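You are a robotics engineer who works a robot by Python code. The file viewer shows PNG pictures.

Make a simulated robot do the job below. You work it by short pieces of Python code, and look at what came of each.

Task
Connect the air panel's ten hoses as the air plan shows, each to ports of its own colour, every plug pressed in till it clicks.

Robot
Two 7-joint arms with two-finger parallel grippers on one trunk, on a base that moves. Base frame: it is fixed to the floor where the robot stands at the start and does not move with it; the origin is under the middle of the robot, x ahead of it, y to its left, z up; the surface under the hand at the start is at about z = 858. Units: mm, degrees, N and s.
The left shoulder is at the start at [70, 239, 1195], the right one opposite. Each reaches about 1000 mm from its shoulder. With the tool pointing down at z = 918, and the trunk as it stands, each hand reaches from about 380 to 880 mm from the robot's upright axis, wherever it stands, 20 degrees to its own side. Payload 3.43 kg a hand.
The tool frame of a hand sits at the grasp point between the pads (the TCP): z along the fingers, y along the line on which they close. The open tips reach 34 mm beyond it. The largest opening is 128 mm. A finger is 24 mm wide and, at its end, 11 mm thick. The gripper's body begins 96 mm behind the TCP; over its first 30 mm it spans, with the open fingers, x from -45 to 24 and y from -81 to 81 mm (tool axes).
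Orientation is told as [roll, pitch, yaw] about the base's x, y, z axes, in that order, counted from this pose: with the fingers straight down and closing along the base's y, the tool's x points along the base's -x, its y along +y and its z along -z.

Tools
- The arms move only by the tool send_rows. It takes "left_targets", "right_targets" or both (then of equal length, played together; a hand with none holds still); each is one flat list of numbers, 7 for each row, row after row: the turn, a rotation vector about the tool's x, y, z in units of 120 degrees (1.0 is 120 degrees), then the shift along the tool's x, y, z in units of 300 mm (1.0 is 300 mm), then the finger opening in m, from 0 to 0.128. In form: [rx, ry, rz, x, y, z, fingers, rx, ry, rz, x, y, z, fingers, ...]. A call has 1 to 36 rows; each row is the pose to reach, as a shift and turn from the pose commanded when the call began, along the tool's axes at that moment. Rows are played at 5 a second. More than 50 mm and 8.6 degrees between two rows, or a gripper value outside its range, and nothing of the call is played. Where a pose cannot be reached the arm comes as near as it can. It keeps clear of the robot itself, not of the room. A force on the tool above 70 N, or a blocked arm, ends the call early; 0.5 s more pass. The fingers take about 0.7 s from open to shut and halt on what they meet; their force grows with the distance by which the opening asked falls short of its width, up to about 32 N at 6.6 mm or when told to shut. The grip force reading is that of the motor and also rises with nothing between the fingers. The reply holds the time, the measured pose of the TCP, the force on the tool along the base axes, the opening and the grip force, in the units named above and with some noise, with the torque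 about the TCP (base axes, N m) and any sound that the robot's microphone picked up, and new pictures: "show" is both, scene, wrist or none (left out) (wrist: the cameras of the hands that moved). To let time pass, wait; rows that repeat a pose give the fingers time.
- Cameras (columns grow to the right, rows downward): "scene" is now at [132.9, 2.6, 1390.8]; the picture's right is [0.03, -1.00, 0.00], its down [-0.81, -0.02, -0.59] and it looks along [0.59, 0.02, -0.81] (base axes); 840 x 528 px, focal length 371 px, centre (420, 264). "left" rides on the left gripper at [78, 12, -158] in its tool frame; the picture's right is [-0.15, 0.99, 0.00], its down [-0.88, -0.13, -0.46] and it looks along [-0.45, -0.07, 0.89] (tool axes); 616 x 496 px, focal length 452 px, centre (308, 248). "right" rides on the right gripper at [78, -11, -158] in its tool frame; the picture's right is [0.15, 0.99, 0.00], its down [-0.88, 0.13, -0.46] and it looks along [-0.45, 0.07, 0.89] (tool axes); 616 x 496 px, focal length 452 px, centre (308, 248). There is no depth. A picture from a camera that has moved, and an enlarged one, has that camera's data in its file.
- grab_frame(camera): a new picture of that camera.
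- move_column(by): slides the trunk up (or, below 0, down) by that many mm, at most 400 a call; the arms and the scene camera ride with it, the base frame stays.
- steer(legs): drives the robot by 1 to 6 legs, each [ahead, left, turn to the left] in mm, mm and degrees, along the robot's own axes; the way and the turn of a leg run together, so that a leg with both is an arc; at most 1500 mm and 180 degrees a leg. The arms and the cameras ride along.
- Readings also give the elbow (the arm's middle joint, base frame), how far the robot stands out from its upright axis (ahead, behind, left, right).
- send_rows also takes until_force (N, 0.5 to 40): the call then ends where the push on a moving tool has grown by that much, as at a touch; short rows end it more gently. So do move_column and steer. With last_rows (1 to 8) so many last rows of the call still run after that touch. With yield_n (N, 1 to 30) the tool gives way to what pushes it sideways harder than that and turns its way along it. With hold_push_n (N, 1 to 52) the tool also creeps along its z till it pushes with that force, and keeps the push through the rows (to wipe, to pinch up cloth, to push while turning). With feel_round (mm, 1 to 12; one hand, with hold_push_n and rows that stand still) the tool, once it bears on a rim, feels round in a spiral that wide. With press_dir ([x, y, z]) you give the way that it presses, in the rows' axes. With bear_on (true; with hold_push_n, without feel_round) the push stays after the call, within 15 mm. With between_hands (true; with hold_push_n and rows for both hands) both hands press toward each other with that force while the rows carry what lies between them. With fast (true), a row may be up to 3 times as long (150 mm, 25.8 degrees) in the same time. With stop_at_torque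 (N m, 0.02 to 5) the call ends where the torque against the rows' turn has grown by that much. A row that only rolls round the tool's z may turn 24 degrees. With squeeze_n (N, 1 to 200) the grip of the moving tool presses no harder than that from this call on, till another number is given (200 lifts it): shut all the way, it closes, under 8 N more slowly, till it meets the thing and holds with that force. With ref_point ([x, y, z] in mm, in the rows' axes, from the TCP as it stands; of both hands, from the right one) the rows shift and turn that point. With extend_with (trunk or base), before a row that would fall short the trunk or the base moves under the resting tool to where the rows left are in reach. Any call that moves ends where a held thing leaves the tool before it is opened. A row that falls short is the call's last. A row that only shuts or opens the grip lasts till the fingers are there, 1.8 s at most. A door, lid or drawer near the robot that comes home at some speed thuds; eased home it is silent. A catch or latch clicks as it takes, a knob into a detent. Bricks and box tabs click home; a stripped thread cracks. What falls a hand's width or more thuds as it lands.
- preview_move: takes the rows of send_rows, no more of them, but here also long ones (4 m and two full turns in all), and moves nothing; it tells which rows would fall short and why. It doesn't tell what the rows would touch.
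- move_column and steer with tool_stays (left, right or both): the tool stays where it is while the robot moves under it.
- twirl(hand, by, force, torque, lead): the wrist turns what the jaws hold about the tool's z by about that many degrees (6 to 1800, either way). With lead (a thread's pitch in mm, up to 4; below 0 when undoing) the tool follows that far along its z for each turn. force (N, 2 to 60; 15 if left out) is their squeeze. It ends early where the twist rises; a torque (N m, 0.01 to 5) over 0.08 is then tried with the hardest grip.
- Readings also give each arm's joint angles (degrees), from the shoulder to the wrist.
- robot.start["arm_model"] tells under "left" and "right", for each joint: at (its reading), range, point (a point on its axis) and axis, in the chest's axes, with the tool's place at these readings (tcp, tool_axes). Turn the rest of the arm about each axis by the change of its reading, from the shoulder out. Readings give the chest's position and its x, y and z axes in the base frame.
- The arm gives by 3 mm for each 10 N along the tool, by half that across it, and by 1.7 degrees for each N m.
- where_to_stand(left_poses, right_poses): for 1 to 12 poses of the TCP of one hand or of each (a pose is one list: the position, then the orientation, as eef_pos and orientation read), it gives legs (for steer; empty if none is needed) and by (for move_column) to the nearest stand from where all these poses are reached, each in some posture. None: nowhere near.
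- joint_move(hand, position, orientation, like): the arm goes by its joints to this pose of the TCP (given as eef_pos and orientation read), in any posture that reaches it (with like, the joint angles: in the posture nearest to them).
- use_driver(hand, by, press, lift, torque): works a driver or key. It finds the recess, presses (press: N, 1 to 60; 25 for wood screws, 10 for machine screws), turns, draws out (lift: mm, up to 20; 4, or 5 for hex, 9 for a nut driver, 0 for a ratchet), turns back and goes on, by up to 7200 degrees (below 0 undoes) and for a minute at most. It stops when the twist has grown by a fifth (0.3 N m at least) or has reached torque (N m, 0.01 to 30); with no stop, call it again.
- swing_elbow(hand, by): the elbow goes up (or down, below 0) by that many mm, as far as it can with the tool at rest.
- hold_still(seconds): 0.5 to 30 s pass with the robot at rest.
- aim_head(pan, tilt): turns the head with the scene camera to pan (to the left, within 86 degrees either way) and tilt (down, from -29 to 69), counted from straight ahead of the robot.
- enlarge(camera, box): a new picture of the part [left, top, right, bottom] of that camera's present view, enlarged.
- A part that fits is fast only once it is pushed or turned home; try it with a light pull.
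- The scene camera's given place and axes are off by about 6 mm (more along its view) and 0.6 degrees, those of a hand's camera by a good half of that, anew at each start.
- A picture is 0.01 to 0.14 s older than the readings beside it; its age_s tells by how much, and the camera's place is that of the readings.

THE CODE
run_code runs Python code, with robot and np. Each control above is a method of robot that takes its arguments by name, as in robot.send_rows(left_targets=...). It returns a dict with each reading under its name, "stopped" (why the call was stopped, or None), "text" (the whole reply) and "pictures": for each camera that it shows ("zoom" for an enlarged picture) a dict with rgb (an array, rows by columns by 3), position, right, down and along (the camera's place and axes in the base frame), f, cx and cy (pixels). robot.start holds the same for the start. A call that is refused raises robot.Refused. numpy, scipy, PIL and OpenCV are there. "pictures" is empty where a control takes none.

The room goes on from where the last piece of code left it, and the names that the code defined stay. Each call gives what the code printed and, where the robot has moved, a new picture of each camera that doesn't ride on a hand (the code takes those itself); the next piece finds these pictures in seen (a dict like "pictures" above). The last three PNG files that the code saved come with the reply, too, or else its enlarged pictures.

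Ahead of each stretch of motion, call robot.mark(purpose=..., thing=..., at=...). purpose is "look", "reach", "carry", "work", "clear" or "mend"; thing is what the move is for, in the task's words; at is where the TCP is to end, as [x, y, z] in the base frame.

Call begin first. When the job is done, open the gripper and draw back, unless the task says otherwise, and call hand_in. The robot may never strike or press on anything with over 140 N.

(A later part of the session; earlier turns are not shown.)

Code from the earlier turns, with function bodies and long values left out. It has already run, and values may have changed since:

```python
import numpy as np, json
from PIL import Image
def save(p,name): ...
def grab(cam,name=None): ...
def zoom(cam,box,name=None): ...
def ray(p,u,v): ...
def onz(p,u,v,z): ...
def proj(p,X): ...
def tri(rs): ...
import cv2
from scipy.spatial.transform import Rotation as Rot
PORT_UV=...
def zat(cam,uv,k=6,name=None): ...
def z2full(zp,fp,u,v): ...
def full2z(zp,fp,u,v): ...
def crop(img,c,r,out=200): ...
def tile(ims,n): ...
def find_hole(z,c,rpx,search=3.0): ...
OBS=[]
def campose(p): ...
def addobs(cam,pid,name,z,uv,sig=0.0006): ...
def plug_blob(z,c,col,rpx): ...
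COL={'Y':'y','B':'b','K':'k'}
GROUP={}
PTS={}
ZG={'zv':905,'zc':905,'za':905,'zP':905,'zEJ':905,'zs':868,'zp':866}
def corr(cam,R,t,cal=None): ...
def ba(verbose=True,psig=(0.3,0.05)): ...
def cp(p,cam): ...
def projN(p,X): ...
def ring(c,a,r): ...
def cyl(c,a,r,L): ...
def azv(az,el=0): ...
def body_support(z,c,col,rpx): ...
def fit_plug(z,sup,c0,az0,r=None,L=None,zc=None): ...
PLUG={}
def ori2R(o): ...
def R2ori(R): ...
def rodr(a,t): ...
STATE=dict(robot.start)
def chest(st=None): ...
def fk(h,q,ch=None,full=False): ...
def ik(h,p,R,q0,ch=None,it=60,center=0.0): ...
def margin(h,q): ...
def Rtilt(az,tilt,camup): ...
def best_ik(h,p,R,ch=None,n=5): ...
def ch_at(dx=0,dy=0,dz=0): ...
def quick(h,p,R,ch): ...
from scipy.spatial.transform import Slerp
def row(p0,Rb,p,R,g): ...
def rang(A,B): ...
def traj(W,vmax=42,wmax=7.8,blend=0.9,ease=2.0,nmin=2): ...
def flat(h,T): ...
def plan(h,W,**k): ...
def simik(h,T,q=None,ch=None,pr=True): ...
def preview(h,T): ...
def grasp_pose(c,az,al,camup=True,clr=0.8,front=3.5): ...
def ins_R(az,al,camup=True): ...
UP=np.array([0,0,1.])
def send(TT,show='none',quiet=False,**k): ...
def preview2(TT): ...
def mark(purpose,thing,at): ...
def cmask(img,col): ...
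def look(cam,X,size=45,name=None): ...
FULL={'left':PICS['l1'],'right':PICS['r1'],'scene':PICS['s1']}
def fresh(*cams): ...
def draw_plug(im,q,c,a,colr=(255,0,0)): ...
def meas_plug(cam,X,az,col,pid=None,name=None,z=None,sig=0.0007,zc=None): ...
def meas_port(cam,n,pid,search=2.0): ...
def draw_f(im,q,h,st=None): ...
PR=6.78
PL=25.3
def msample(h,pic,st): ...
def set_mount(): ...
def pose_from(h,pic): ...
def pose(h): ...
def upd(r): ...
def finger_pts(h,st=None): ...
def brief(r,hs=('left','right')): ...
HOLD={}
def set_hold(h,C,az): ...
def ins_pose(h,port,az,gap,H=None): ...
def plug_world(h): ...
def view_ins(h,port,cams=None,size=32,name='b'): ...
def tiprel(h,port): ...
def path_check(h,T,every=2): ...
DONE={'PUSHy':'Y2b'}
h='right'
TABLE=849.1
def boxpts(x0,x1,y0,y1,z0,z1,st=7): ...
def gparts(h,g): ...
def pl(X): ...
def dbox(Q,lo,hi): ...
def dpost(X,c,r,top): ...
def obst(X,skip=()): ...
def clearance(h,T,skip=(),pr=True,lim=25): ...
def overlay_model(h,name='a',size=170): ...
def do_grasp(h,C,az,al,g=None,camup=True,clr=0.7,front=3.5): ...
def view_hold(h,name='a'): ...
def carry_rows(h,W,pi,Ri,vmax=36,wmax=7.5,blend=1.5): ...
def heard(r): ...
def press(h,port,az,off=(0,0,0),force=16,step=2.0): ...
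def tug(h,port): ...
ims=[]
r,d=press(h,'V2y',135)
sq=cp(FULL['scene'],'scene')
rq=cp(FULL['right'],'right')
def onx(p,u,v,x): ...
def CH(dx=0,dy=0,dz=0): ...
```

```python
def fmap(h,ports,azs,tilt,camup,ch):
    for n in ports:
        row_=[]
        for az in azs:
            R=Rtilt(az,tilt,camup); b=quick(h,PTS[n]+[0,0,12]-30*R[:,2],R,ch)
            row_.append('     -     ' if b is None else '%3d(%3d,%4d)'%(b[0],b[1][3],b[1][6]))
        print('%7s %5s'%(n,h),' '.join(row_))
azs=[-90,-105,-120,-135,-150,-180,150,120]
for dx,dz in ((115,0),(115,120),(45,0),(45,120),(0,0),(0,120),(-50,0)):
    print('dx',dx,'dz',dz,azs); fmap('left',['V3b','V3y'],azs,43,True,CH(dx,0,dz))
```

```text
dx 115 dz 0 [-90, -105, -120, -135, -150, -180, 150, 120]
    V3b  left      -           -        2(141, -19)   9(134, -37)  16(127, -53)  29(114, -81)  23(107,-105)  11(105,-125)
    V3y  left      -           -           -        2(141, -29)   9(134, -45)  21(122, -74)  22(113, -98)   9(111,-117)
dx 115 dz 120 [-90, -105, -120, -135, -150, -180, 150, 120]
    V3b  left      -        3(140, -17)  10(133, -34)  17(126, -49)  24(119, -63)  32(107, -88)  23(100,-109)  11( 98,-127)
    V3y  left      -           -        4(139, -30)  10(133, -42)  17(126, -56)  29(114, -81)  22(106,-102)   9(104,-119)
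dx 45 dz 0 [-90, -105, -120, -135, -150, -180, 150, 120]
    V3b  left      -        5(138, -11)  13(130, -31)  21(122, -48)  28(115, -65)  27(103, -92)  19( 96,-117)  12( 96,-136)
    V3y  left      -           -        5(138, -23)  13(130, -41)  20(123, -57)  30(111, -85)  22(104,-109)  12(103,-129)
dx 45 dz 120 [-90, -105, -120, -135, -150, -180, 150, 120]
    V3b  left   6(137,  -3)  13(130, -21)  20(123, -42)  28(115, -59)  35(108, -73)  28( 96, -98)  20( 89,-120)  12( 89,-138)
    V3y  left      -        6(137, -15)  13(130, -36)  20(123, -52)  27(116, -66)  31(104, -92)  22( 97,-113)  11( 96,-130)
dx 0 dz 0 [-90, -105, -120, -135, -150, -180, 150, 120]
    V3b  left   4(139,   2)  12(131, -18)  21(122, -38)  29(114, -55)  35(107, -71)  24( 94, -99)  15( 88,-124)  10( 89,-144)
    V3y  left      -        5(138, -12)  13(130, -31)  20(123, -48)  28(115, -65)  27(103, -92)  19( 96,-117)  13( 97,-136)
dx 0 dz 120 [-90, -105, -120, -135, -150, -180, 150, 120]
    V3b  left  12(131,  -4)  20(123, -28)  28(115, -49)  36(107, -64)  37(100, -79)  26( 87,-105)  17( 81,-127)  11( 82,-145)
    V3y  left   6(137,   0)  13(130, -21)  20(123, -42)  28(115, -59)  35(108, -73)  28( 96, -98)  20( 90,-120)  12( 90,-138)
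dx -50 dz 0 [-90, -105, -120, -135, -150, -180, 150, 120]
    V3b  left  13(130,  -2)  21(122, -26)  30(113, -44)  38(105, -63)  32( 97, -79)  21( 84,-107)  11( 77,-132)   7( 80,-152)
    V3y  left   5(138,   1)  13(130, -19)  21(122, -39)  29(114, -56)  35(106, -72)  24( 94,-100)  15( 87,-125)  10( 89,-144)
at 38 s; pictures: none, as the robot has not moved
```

```python
h='right'; p,R=pose(h); p1=p-UP*1.2
Rp=Rtilt(-95,25,True)
TR=[(p1,R,24),(p1,R,24)]+traj([(p1,R,24),(p1-R[:,2]*85,R,24),(np.array([420,-150,1050.]),Slerp([0,1],Rot.from_matrix([R,Rp]))(0.3).as_matrix(),24),(np.array([430,-500,1040.]),Rp,22)],vmax=38,wmax=7,blend=1.4)
simik(h,TR); clearance(h,TR,skip=('V2y',))
AL=45
pg,Rg,ct,at=grasp_pose(PTS['B1b'],93.7,AL,False)
TL=plan('left',[(pg+np.array([-110,0,120]),Rg,21)],vmax=30,wmax=6)
pl_,Rl_=pose('left'); TL=[(pl_,Rl_,21)]*2+TL
simik('left',TL); clearance('left',TL)
print(preview2({'left':TL,'right':TR}))
q,_,_=simik('left',[(pg,Rg,21)]*3,simik('left',TL,pr=False)[0],CH(110)); _,_,P,_=fk('left',q,CH(110),True); print('elbow',P[3],'wrist',P[5])
clearance('left',[(pg,Rg,21)],lim=60);
```

```text
n 20 err 0.0 worst 7 [126, 73, -121, 127, -95, 108, 144] end [126, 73, -121, 127, -95, 108, 144]
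  clear: [(8.1, 'fing', 'valves', 0), (9.0, 'fing', 'V2b', 2), (12.0, 'fing', 'V3y', 0)]
n 20 err 0.0 worst 12 [104, 6, -127, 59, -88, 103, -41] end [104, 6, -127, 59, -88, 103, -41]
  clear: []
every row is in reach
n 3 err 0.0 worst 15 [91, 5, -123, 54, -98, 100, -39] end [91, 5, -123, 54, -98, 100, -39]
elbow [ 609.2  252.4 1180.3] wrist [ 854.3   59.7 1049.3]
  clear: [(0.8, 'fing', 'table', 0)]
at 38 s; pictures: scene
```

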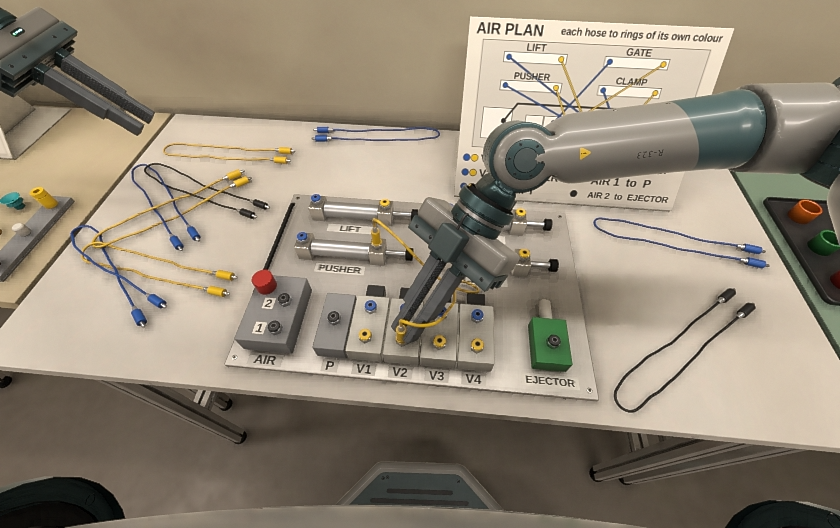

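```python
def stretch(im):
    f=im.astype(np.float32); f=(f-np.percentile(f,2))/(np.percentile(f,98)-np.percentile(f,2)); return (np.clip(f,0,1)*255).astype(np.uint8)
z=zoom('scene',[0,0,460,190]); Image.fromarray(z['rgb']).save('a.png')
z=zoom('scene',[690,60,840,200]); Image.fromarray(z['rgb']).save('b.png')
z=zoom('left',[0,0,300,420]); Image.fromarray(z['rgb']).save('c.png')
sq=cp(FULL['scene'],'scene')
for uv in ((174,114),(300,121),(455,131),(716,146)): print(onz(sq,*uv,TABLE))
```

```text
[934.  622.3 849.1]
[916.9 310.9 849.1]
[891.1 -59.2 849.1]
[ 856.8 -649.9  849.1]
at 38 s; pictures: a.png, b.png, c.png
```

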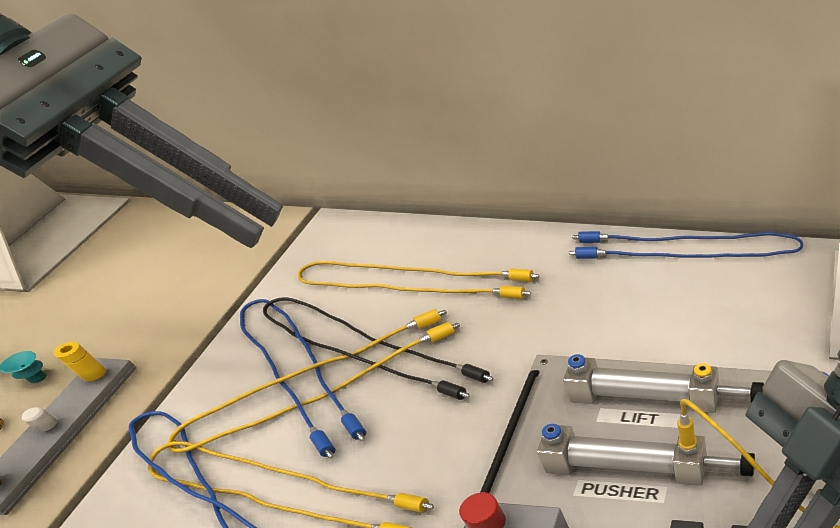

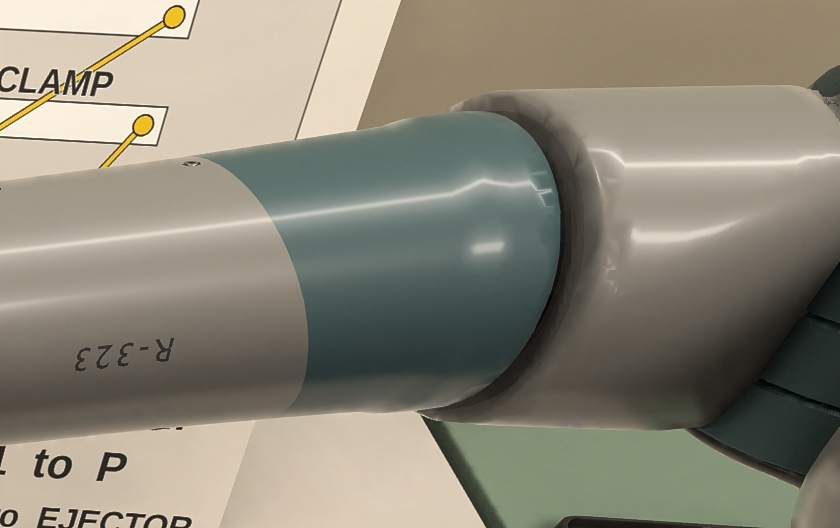

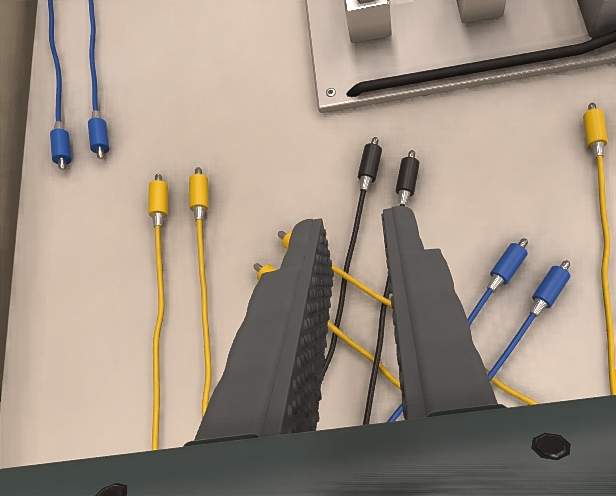

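```python
AL=45; AZG=88
pg,Rg,ct,at=grasp_pose(PTS['B1b'],AZG,AL,False)
TL=plan('left',[(pg+np.array([-80,0,115]),Rg,22)],vmax=30,wmax=6)
pl_,Rl_=pose('left'); TL=[(pl_,Rl_,21)]*2+TL
TR=[(p1,R,24),(p1,R,24)]+traj([(p1,R,24),(p1-R[:,2]*85,R,24),(np.array([430,-150,1045.]),Slerp([0,1],Rot.from_matrix([R,Rp]))(0.3).as_matrix(),24),(np.array([450,-500,1020.]),Rp,22)],vmax=38,wmax=7,blend=1.4)
simik('left',TL); simik('right',TR)
pv=preview2({'left':TL,'right':TR}); print(pv)
if pv.startswith('every'):
    mark('clear','yellow plug in the V2 yellow port',TR[-1][0])
    r=send({'left':TL,'right':TR}); print('targets',TL[-1][0],TR[-1][0]); print(r['stands out'])
    fresh('scene'); save(FULL['left'],'a.png'); save(FULL['right'],'b.png'); zoom('scene',[270,180,540,370],'c')
```

```text
n 20 err 0.0 worst 14 [102, 5, -125, 55, -93, 101, -48] end [102, 5, -125, 55, -93, 101, -48]
n 20 err 0.0 worst 10 [121, 72, -120, 124, -97, 105, 143] end [121, 72, -120, 124, -97, 105, 143]
every row is in reach
t 43.7 stopped: None
  left [761.9 225.7 996.9] [ -0.1 -44.9  88.3] F [-0.4, 0.0, 0.1] T [0.05, 0.0, 0.02] open 21.5 grip 0.0 q [101, 7, -121, 57, -97, 103, -47] elb [ 495.  260. 1260.]
  right [ 452.6 -500.3 1020.8] [ 0.1 24.9 85.3] F [0.0, -0.7, 0.4] T [0.02, 0.0, 0.02] open 21.3 grip 0.0 q [116, 73, -112, 125, -97, 108, 143] elb [ 218. -637. 1249.]
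targets [761.7 226.3 997.4] [ 450. -500. 1020.]
[825.0, 299.0, 348.0, 720.0]
at 44 s; pictures: scene, a.png, b.png, c.png
```

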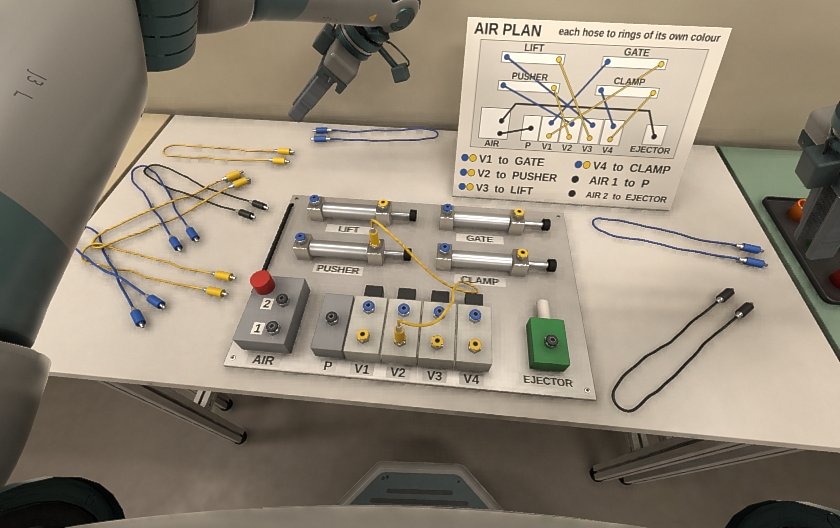

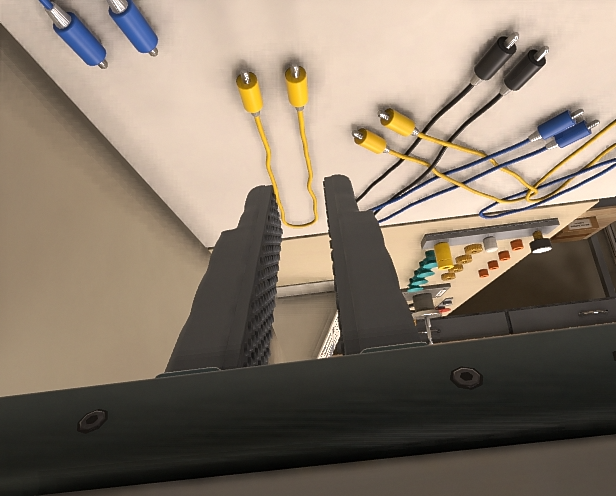

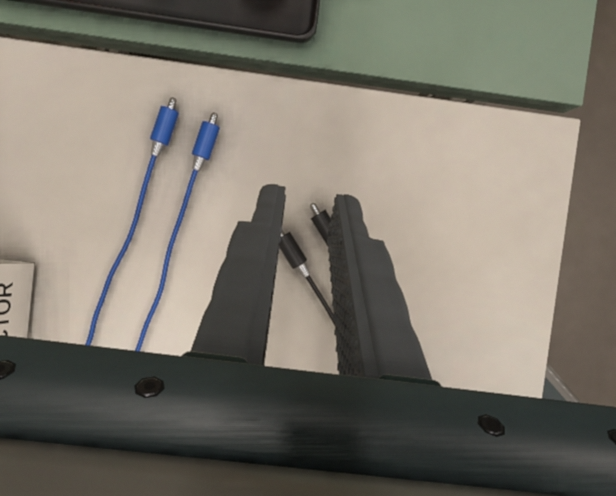

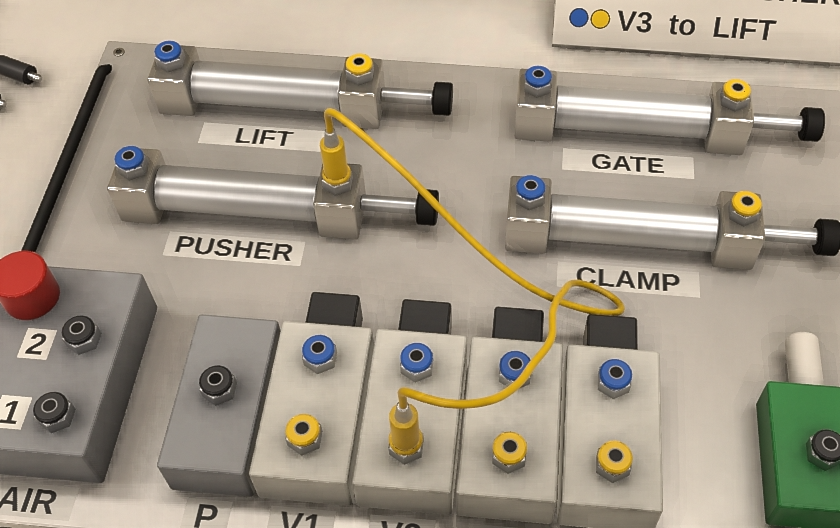

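```python
ims=[]
for cam,pid,L in (('left','l2','B1a B1b Y1a Y1b Y3a Y3b K1a K1b'),('right','r4','B4a B4b')):
    for n in L.split():
        X=PTS[n].copy(); X[2]=ZG['zp']
        r=meas_plug(cam,X,PLUG[n][2],COL[n[0]],pid,n)
        if r: print(cam,n,r[0]-PTS[n],round(r[1],1),round(r[2],2)); ims.append(r[3])
Image.fromarray(tile(ims,5)).save('a.png')
ba()
mark('reach','far blue hose for V3 to LIFT, first plug',pg)
r=upd(robot.steer(legs=[[70,0,0]])); brief(r); print(r['robot x, y, heading'],r['stands out'],r['chest position'])
fresh('scene')
for n in ['V1b','V4y','GATEy','LIFTb','CLAMPb','V1y']:
    m=meas_port('scene',n,None,search=3); print(n,None if m is None or m[0] is None else m[0]-PTS[n])
save(FULL['left'],'b.png')
```

```text
left B1a [-0.6  1.   0. ] 93.1 0.53
left B1b [-0.6  1.2  0. ] 93.3 0.75
left Y1a [-0.5  1.   0. ] -94.7 0.55
left Y1b [-0.3  1.   0. ] -93.7 0.43
left Y3a [-0.5  2.1  0. ] -51.3 0.33
left Y3b [-0.8  2.5  0. ] -48.5 0.4
left K1a [ 0.8 -0.7  0. ] -120.0 0.99
left K1b [ 0.8 -1.   0. ] -119.0 0.93
right B4a [ 2.2 -5.  -8.9] -106.2 0.11
right B4b [ 1.9 -4.9 -8.9] -105.9 0.12
rms 0.2317849972345164 n 119
scene [0.99, 7.6, 8.81, -0.59, 0.21, -0.09] sd [0.76, 0.84, 0.68, 0.07, 0.07, 0.06]
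left [1.53, 1.16, 3.73, 0.07, 0.25, 0.17] sd [0.91, 0.99, 0.66, 0.13, 0.1, 0.07]
right [0.8, -1.31, -4.1, 0.05, -0.05, -0.25] sd [0.34, 0.42, 0.39, 0.06, 0.06, 0.05]
{'zEJ': (898.4, 49.7), 'zP': (901.7, 0.5), 'za': (905.6, 49.8), 'zc': (903.6, 0.4), 'zp': (856.2, 0.3), 'zs': (858.4, 0.6), 'zv': (901.5, 0.4)}
bad []
t 45.7 stopped: None
  left [831.3 225.1 997. ] [ -0.3 -44.9  88.4] F [-0.3, 0.4, 0.2] T [-0.02, -0.01, 0.02] open 21.5 grip 0.0 q [101, 7, -121, 57, -97, 103, -47] elb [ 562.  258. 1257.]
  right [ 522.6 -500.  1021.5] [ 0.  24.9 85.3] F [-0.4, 0.1, -0.1] T [0.03, 0.01, -0.02] open 21.3 grip 0.1 q [116, 73, -112, 125, -97, 108, 143] elb [ 292. -638. 1249.]
[67.1, -0.8, -0.1] [826.0, 299.0, 347.0, 720.0] [75.7, -2.2, 1192.5]
V1b [ 0.2 -0.   0. ]
V4y [0.2 0.  0. ]
GATEy [ 0.3  0.  -0. ]
LIFTb [ 0.2 -0.   0. ]
CLAMPb [ 0.1 -0.1  0. ]
V1y [0.3 0.  0. ]
at 46 s; pictures: scene, a.png, b.png
```

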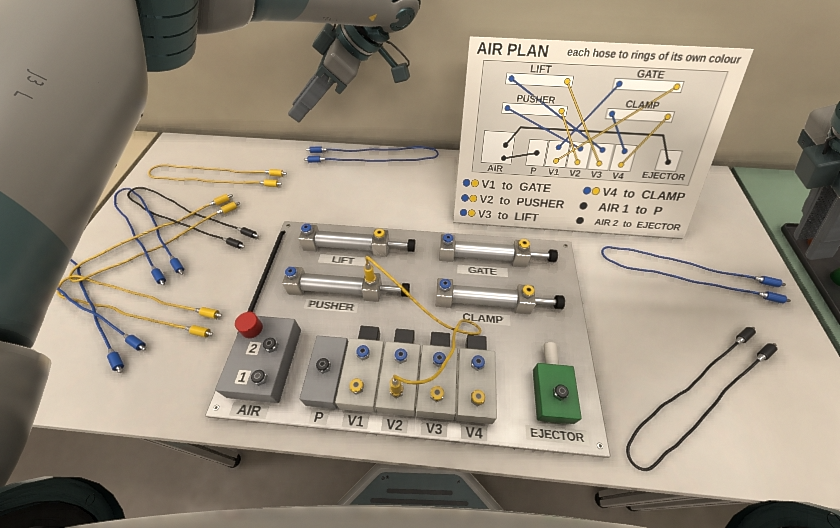

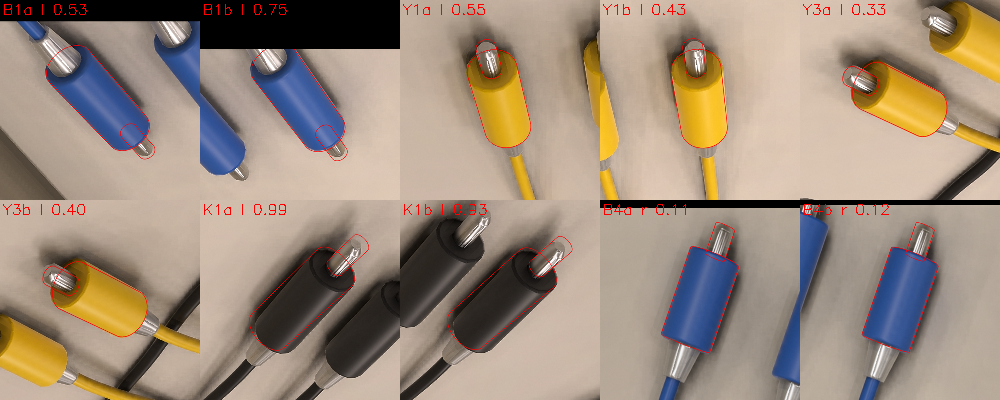

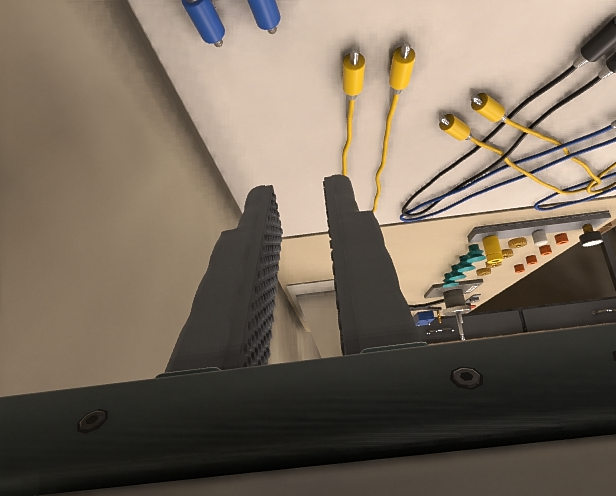

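```python
h='left'
T=plan(h,[(pg+70*UP,Rg,22),(pg+30*UP,Rg,22)],vmax=30)
print(preview(h,T))
r=send({h:T}); print('target',T[-1][0],R2ori(Rg)); print(r['stands out'])
save(FULL[h],'a.png')
m=meas_plug(h,PTS['B1b'],93.7,'b'); print(m[:3],m[0]-PTS['B1b'])
z=look(h,PTS['B1b']+[10,0,10],45); q=cp(z,h); im=z['rgb'].copy(); draw_f(im,q,h); draw_plug(im,q,PTS['B1b'],azv(93.7)); Image.fromarray(im).save('b.png')
```

```text
every row is in reach
t 47.2 stopped: None
  left [843.6 227.4 911.9] [  0. -45.  88.] F [-0.3, 0.2, -0.6] T [0.01, 0.0, -0.02] open 21.5 grip 0.0 q [93, 4, -123, 49, -100, 98, -48] elb [ 573.  241. 1195.]
target [841.7 226.3 912.4] [  0. -45.  88.]
[836.0, 299.0, 328.0, 720.0]
(array([841.9, 246.1, 856.2]), np.float64(92.90254259350966), np.float64(1.1784666059895352)) [-0.4  1.9  0. ]
at 47 s; pictures: scene, a.png, b.png
```

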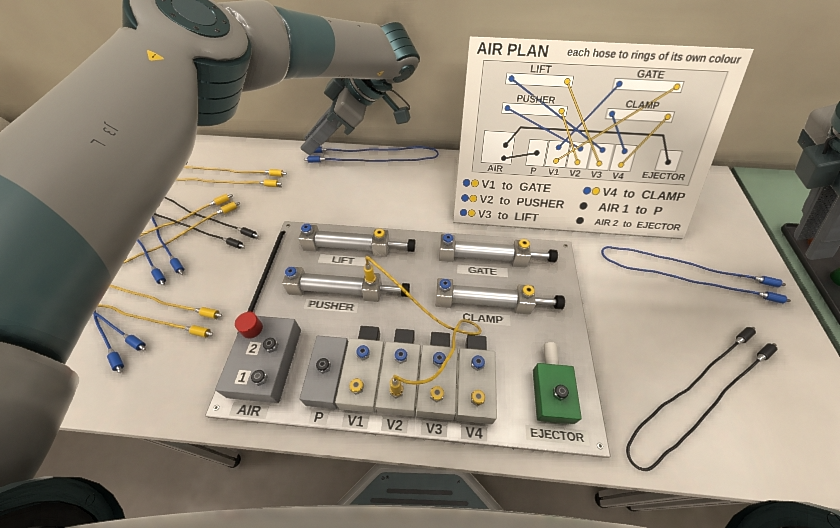

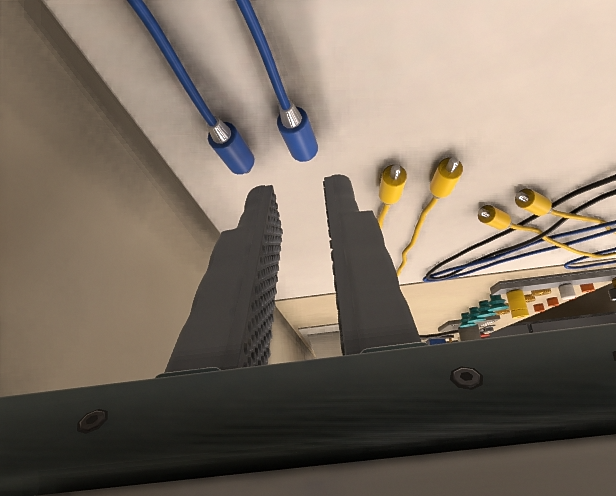

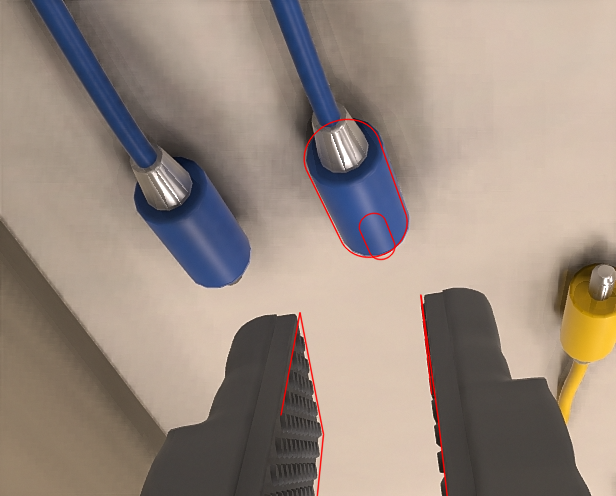

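```python
C=PTS['B1b'].copy()+[0.5,0,0]
do_grasp(h,C,AZG,AL,camup=False)
view_hold(h)
p,R=pose(h)
for AZI in (-125,-135,-150):
    pi,Ri=ins_pose(h,'V3b',AZI,12)
    W=[(p+110*UP,R,0),(pi+75*UP+azv(AZI)*-25,Ri,0),(pi+17*UP,Ri,0)]
    T=carry_rows(h,W,pi,Ri); simik(h,T); print(AZI,preview(h,T)); clearance(h,T[2:]+[ins_pose(h,'V3b',AZI,-9)+(0,)],skip=('V3b',),lim=40)
```

```text
t 49.1 stopped: None
  left [840.3 226.5 882.6] [ -0.  -45.2  88. ] F [0.8, 0.4, 2.6] T [0.08, -0.03, 0.0] open 12.8 grip 31.9 q [90, 3, -123, 47, -101, 96, -47] elb [ 569.  234. 1177.]
target [842.2 226.2 882.3] [  0. -45.  88.]
hold [6.18, 0.0, 31.28] axis angle from z -44.78329764638264
n 22 err 0.0 worst 11 [81, 38, -89, 133, -73, 54, -39] end [79, 38, -90, 132, -75, 53, -39]
-125 every row is in reach
  clear: [(9.4, 'fing', 'valves', 20), (15.4, 'fing', 'V2b', 20), (23.5, 'fing', 'V3y', 20), (33.1, 'fing', 'V4b', 20), (34.5, 'fing', 'V2y', 20), (38.0, 'body', 'PUSHy', 20)]
n 22 err 0.0 worst 15 [100, 5, -123, 54, -95, 100, -49] end [79, 34, -90, 127, -67, 59, -52]
-135 every row is in reach
  clear: [(9.4, 'fing', 'valves', 20), (14.1, 'fing', 'V2b', 20), (24.7, 'fing', 'V3y', 20), (30.9, 'fing', 'V4b', 20), (37.5, 'fing', 'V2y', 20)]
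n 23 err 0.0 worst 15 [100, 5, -123, 54, -95, 100, -49] end [81, 28, -91, 119, -59, 68, -68]
-150 every row is in reach
  clear: [(9.4, 'fing', 'valves', 21), (15.3, 'fing', 'V2b', 21), (27.6, 'fing', 'V3y', 21), (28.7, 'fing', 'V4b', 21), (39.7, 'body', 'PUSHy', 21)]
at 49 s; pictures: scene, a.png
```

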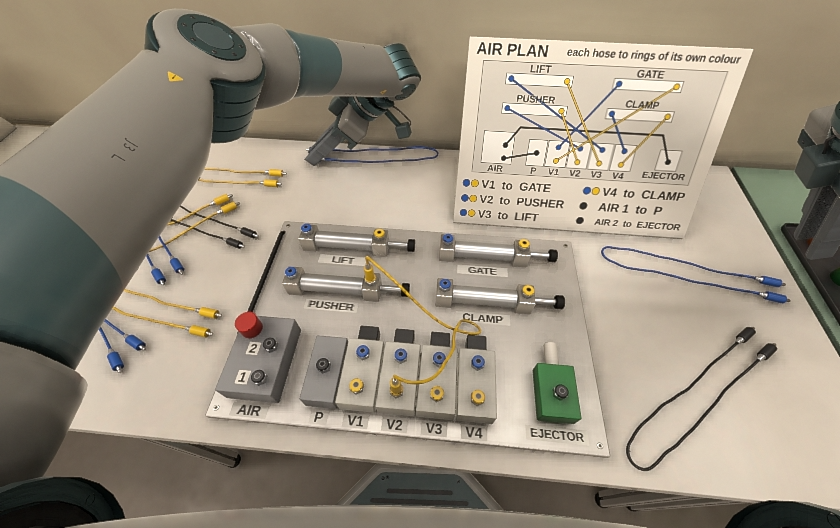

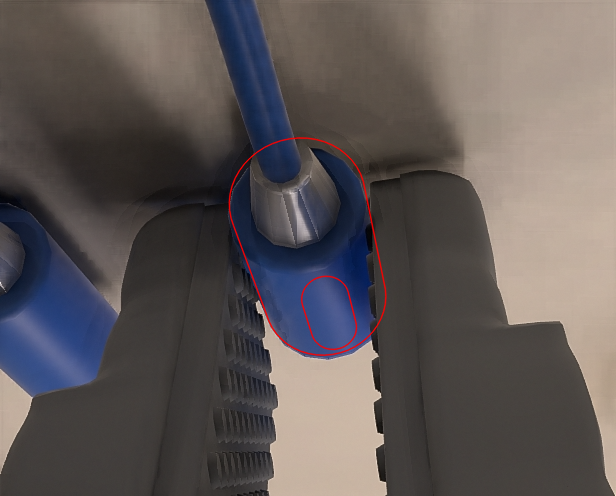

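```python
AZI=-127
pi,Ri=ins_pose(h,'V3b',AZI,12)
Rm_=Slerp([0,1],Rot.from_matrix([R,Ri]))
W=[(p+120*UP,R,0),(np.array([600,150,1035.]),Rm_(0.6).as_matrix(),0),(pi+65*UP+azv(AZI)*-12,Ri,0),(pi+17*UP,Ri,0)]
T=carry_rows(h,W,pi,Ri,vmax=34); print(preview(h,T))
mark('carry','blue hose, first plug to V3 blue port',pi-21*UP)
r=send({h:T}); print('target',pi,R2ori(Ri)); print('tip - port',tiprel(h,'V3b'))
fresh('scene'); save(FULL[h],'a.png'); view_ins(h,'V3b',size=28)
```

```text
every row is in reach
t 54.3 stopped: None
  left [403.7  -0.7 954.4] [ 0.2 45.2 53.3] F [-0.2, 0.2, -0.4] T [0.03, 0.03, 0.0] open 12.8 grip 31.9 q [81, 37, -92, 132, -72, 52, -42] elb [ 497.  469. 1135.]
target [403.5  -1.6 953. ] [ 0.  44.8 53. ]
tip - port [ 0.   0.7 13.6]
at 54 s; pictures: scene, a.png, b.png
```

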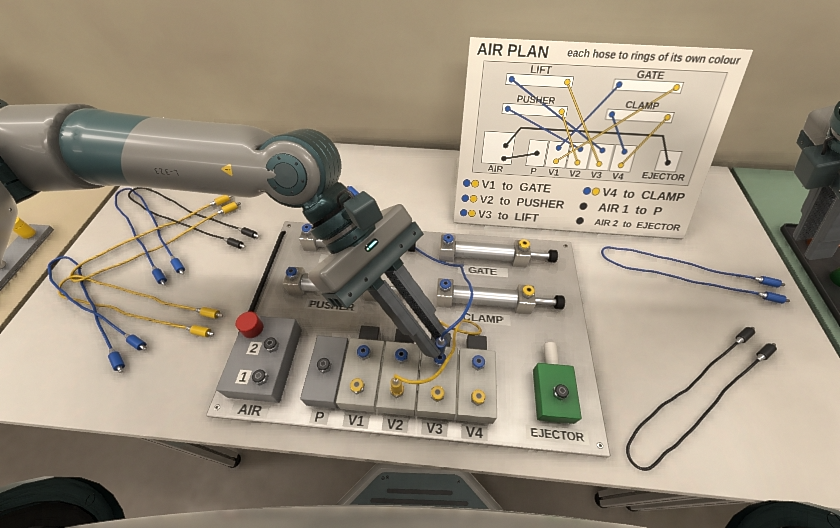

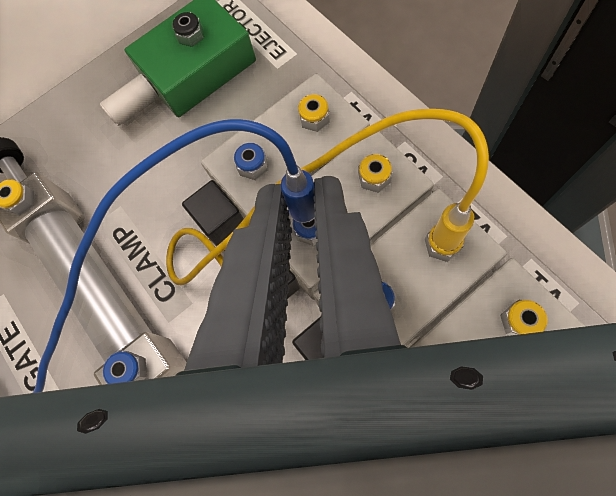

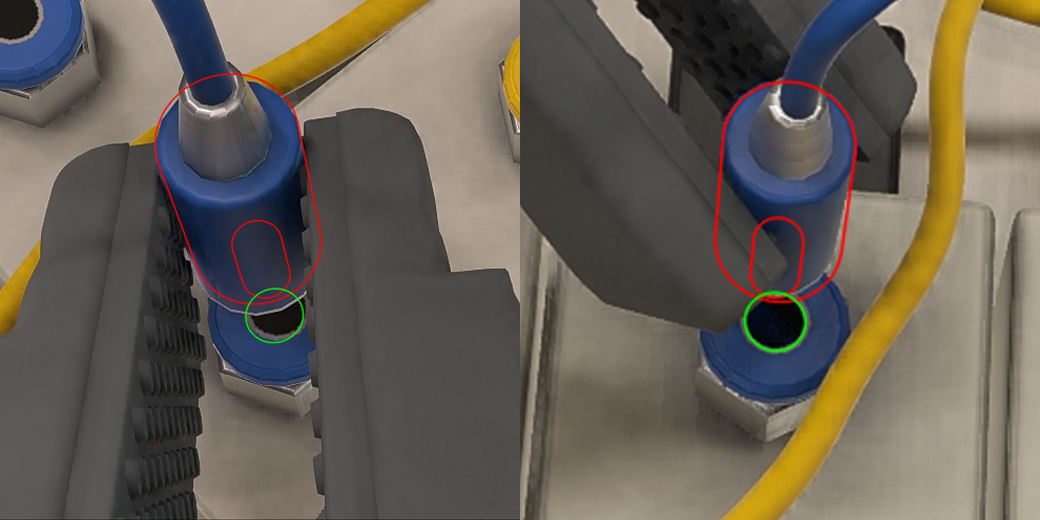

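```python
def obs_ports(cam,pid,names=None,search=1.5,show=False):
    ims=[];out={}
    for n in names or [n for n in PORT_UV if n not in DONE]:
        r=meas_port(cam,n,pid,search=4 if (GROUP[n] in('zEJ','za') and sum(o[2]==n and o[0]!='scene' for o in OBS)==0) else search)
        if r:
            ims.append(r[1])
            if r[0] is not None: out[n]=np.round((r[0]-PTS[n])[:2],1).tolist()
    print(cam,out)
    if show and ims: Image.fromarray(tile(ims,5)).save('c.png')
obs_ports('left','l3',['EJ','V4y','V4b','V3y','V1y','CLAMPb','CLAMPy'],show=True)
obs_ports('scene','s3',['EJ','V4y','V4b','V3y','V1y','CLAMPb','CLAMPy','A1','A2','P','V1b','V2b','GATEy','GATEb','PUSHb'])
ba(); print('tip - port',tiprel(h,'V3b'))
view_ins(h,'V3b',size=24)
```

```text
left {'EJ': [-0.1, 0.5], 'V4y': [-0.8, -0.2], 'V4b': [-0.8, -0.3], 'V3y': [-0.8, -0.3], 'V1y': [-0.9, -0.3], 'CLAMPb': [-0.9, -0.4]}
scene {'EJ': [0.3, 0.0], 'V4y': [0.2, 0.0], 'V4b': [0.1, 0.0], 'V3y': [0.2, 0.1], 'V1y': [0.2, 0.0], 'CLAMPb': [0.1, -0.0], 'CLAMPy': [0.2, 0.0], 'A1': [0.1, 0.1], 'A2': [0.0, 0.1], 'P': [0.2, 0.0], 'V1b': [0.2, -0.0], 'V2b': [0.2, 0.0], 'GATEy': [0.2, -0.0], 'GATEb': [0.2, 0.0], 'PUSHb': [0.3, 0.2]}
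rms 0.21394488660109953 n 140
scene [1.11, 7.74, 8.59, -0.6, 0.2, -0.07] sd [0.62, 0.7, 0.58, 0.06, 0.06, 0.05]
left [1.24, 1.95, 3.57, 0.14, 0.27, 0.19] sd [0.57, 0.56, 0.43, 0.08, 0.08, 0.05]
right [0.89, -1.31, -4.12, 0.06, -0.06, -0.23] sd [0.32, 0.41, 0.37, 0.06, 0.05, 0.05]
{'zEJ': (897.4, 0.5), 'zP': (901.6, 0.4), 'za': (906.7, 1.6), 'zc': (903.5, 0.4), 'zp': (856.1, 0.3), 'zs': (858.3, 0.6), 'zv': (901.5, 0.4)}
bad []
tip - port [ 0.2  0.7 13.7]
at 54 s; pictures: c.png, b.png
```

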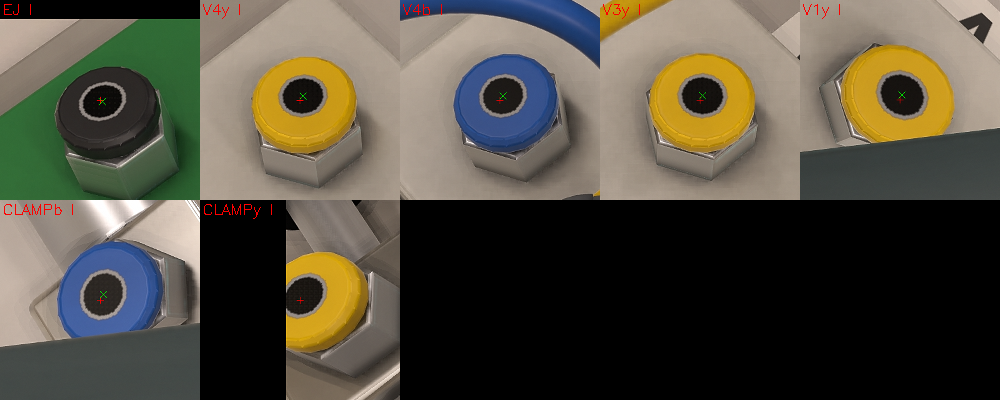

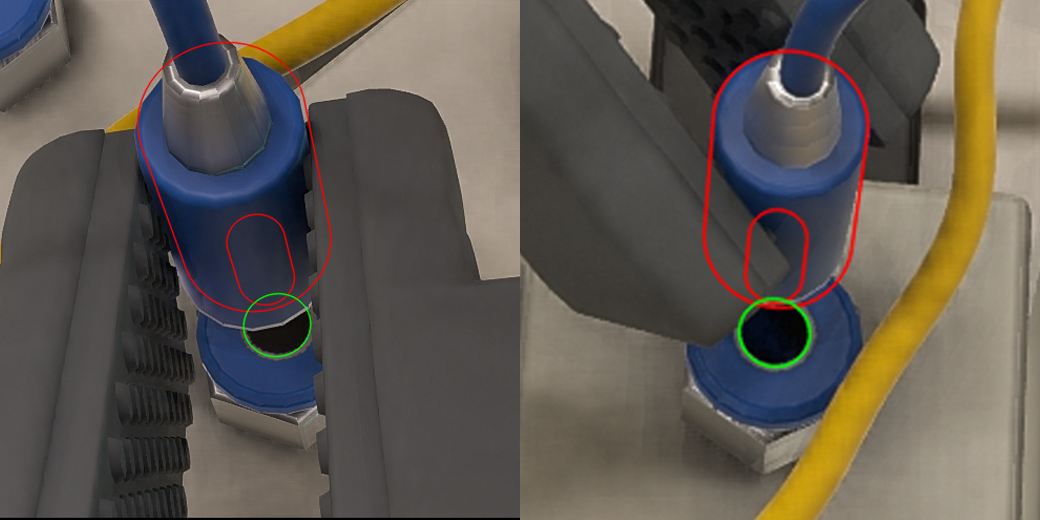

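```python
RINGS=[(PL/2,PR),(-PL/2+0.9,PR),(-PL/2,4.2),(-PL/2-9.3,2.2),(PL/2+7,2.7)]
def draw_rings(im,q,c,a,colr=(255,0,0)):
    for s,r_ in RINGS:
        P=projN(q,ring(c+a*s,a,r_))
        for u in P: cv2.circle(im,(int(u[0]),int(u[1])),1,colr,-1)
C_,a_=plug_world(h)
zw=look(h,C_,20); qw=cp(zw,h); im=np.clip((zw['rgb']/255.)**0.7*255,0,255).astype(np.uint8); raw=im.copy(); draw_rings(im,qw,C_,a_)
Image.fromarray(np.hstack([raw,im])).save('a.png'); print(zw['age_s'],zw['f'])
zs=look('scene',C_,20); qs=cp(zs,'scene'); im=np.clip((zs['rgb']/255.)**0.7*255,0,255).astype(np.uint8); raw=im.copy(); draw_rings(im,qs,C_,a_)
u=projN(qs,C_); Image.fromarray(np.hstack([crop(raw,u,130,600),crop(im,u,130,600)])).save('b.png'); print(zs['age_s'])
```

```text
0.033 2461.5
0.036
at 54 s; pictures: a.png, b.png
```

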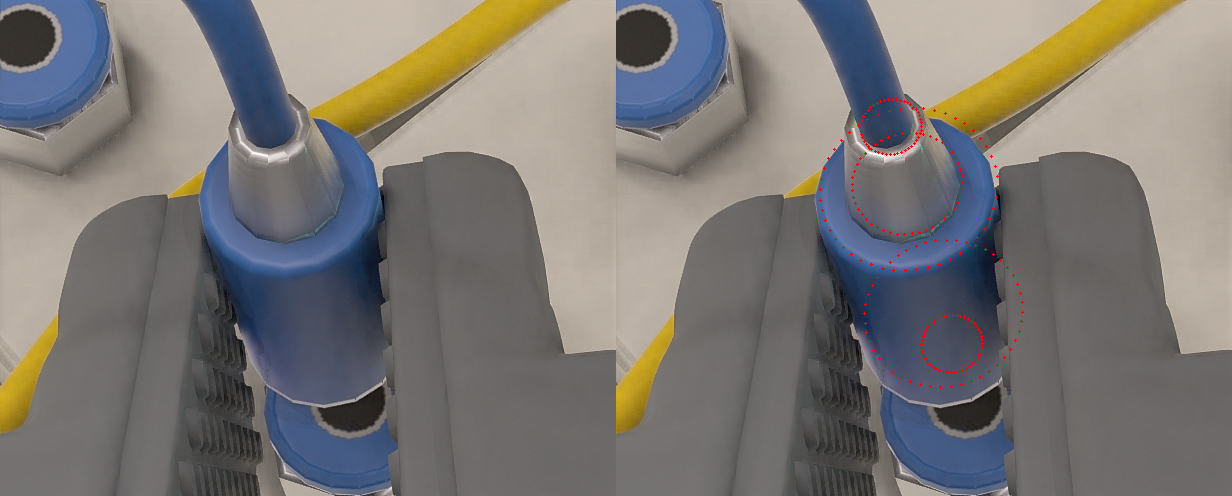

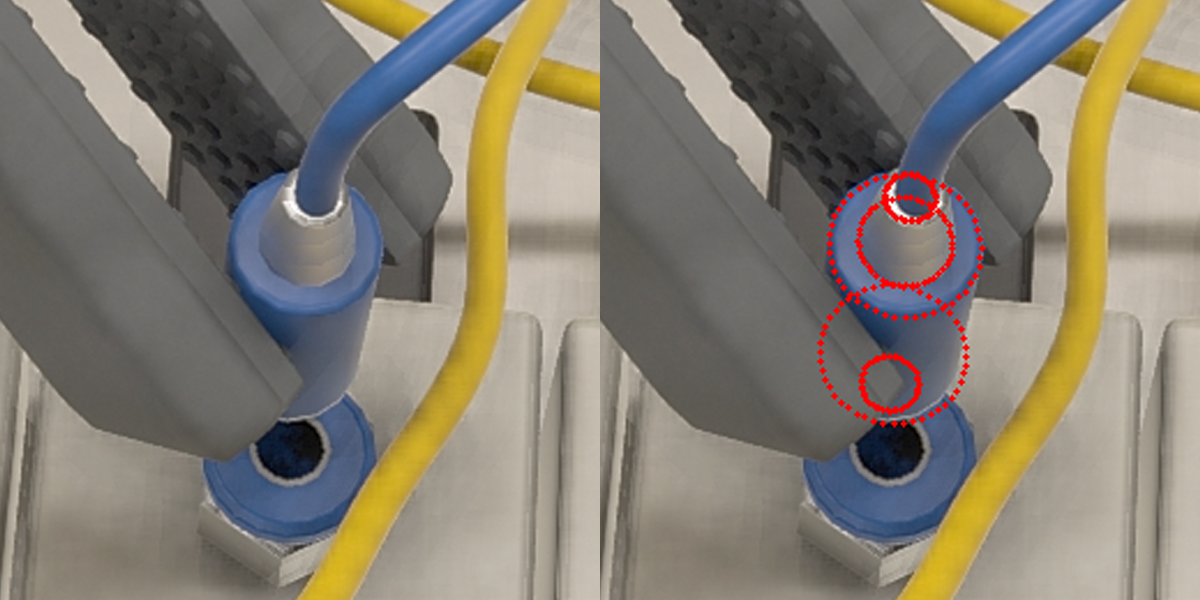

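```python
def adj(h,front=0,rear=0,y=0,ax=0):
    """move the model plug: front/rear face towards the gripper side (mm), sideways along tool y, along its axis"""
    H=HOLD[h]; a=H['a']; m=np.array([0,0,-1.])-a*(-a[2]); m/=np.linalg.norm(m)
    H['c']=H['c']+m*(front+rear)/2+np.array([0,y,0])+a*ax
    a2=a+m*(front-rear)/PL; H['a']=a2/np.linalg.norm(a2)
def view_rings(h,name='a',cams=None,port=None,size=21):
    C_,a_=plug_world(h); ims=[]
    for cam in cams or (h,'scene'):
        X=C_+a_*3; z=look(cam,X,size)
        if z is None: continue
        q=cp(z,cam); dist=(X-q['position'])@q['along']; u=projN(q,X); rr=size*q['f']/dist; N=600
        im=crop(np.clip((z['rgb']/255.)**0.7*255,0,255).astype(np.uint8),u,rr,N)
        q2=dict(q); k=N/(2*rr); q2['f']=q['f']*k; q2['cx']=(q['cx']-0.5-(u[0]-rr))*k; q2['cy']=(q['cy']-0.5-(u[1]-rr))*k
        draw_rings(im,q2,C_,a_)
        if port:
            for v in projN(q2,ring(PTS[port],UP,3.35))[::2]: cv2.circle(im,(int(v[0]),int(v[1])),1,(0,255,0),-1)
        ims.append(im)
    Image.fromarray(np.hstack(ims)).save(name+'.png'); print('px/mm',N/2/size)
adj(h,front=1.45,rear=0.4,y=-0.25)
view_rings(h,'a',port='V3b'); print('tip - port',tiprel(h,'V3b'))
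pi,Ri=ins_pose(h,'V3b',AZI,4)
mark('work','press the blue plug into the V3 blue port',pi-13*UP)
r=send({h:plan(h,[(pi,Ri,0)],vmax=5,ease=1)}); print('target',pi,R2ori(Ri)); print('tip - port',tiprel(h,'V3b'))
fresh('scene'); view_rings(h,'b',port='V3b')
```

```text
px/mm 14.285714285714286
tip - port [ 1.5  2.  13.7]
t 55.5 stopped: None
  left [402.5  -0.2 944.3] [-0.  46.7 53.1] F [0.3, -0.5, -0.1] T [-0.01, 0.01, 0.0] open 12.8 grip 32.0 q [79, 37, -93, 131, -73, 51, -44] elb [ 496.  474. 1122.]
target [403.   -1.6 943.9] [-0.  47.2 53. ]
tip - port [-0.3  1.6  4.2]
px/mm 14.285714285714286
at 55 s; pictures: scene, a.png, b.png
```

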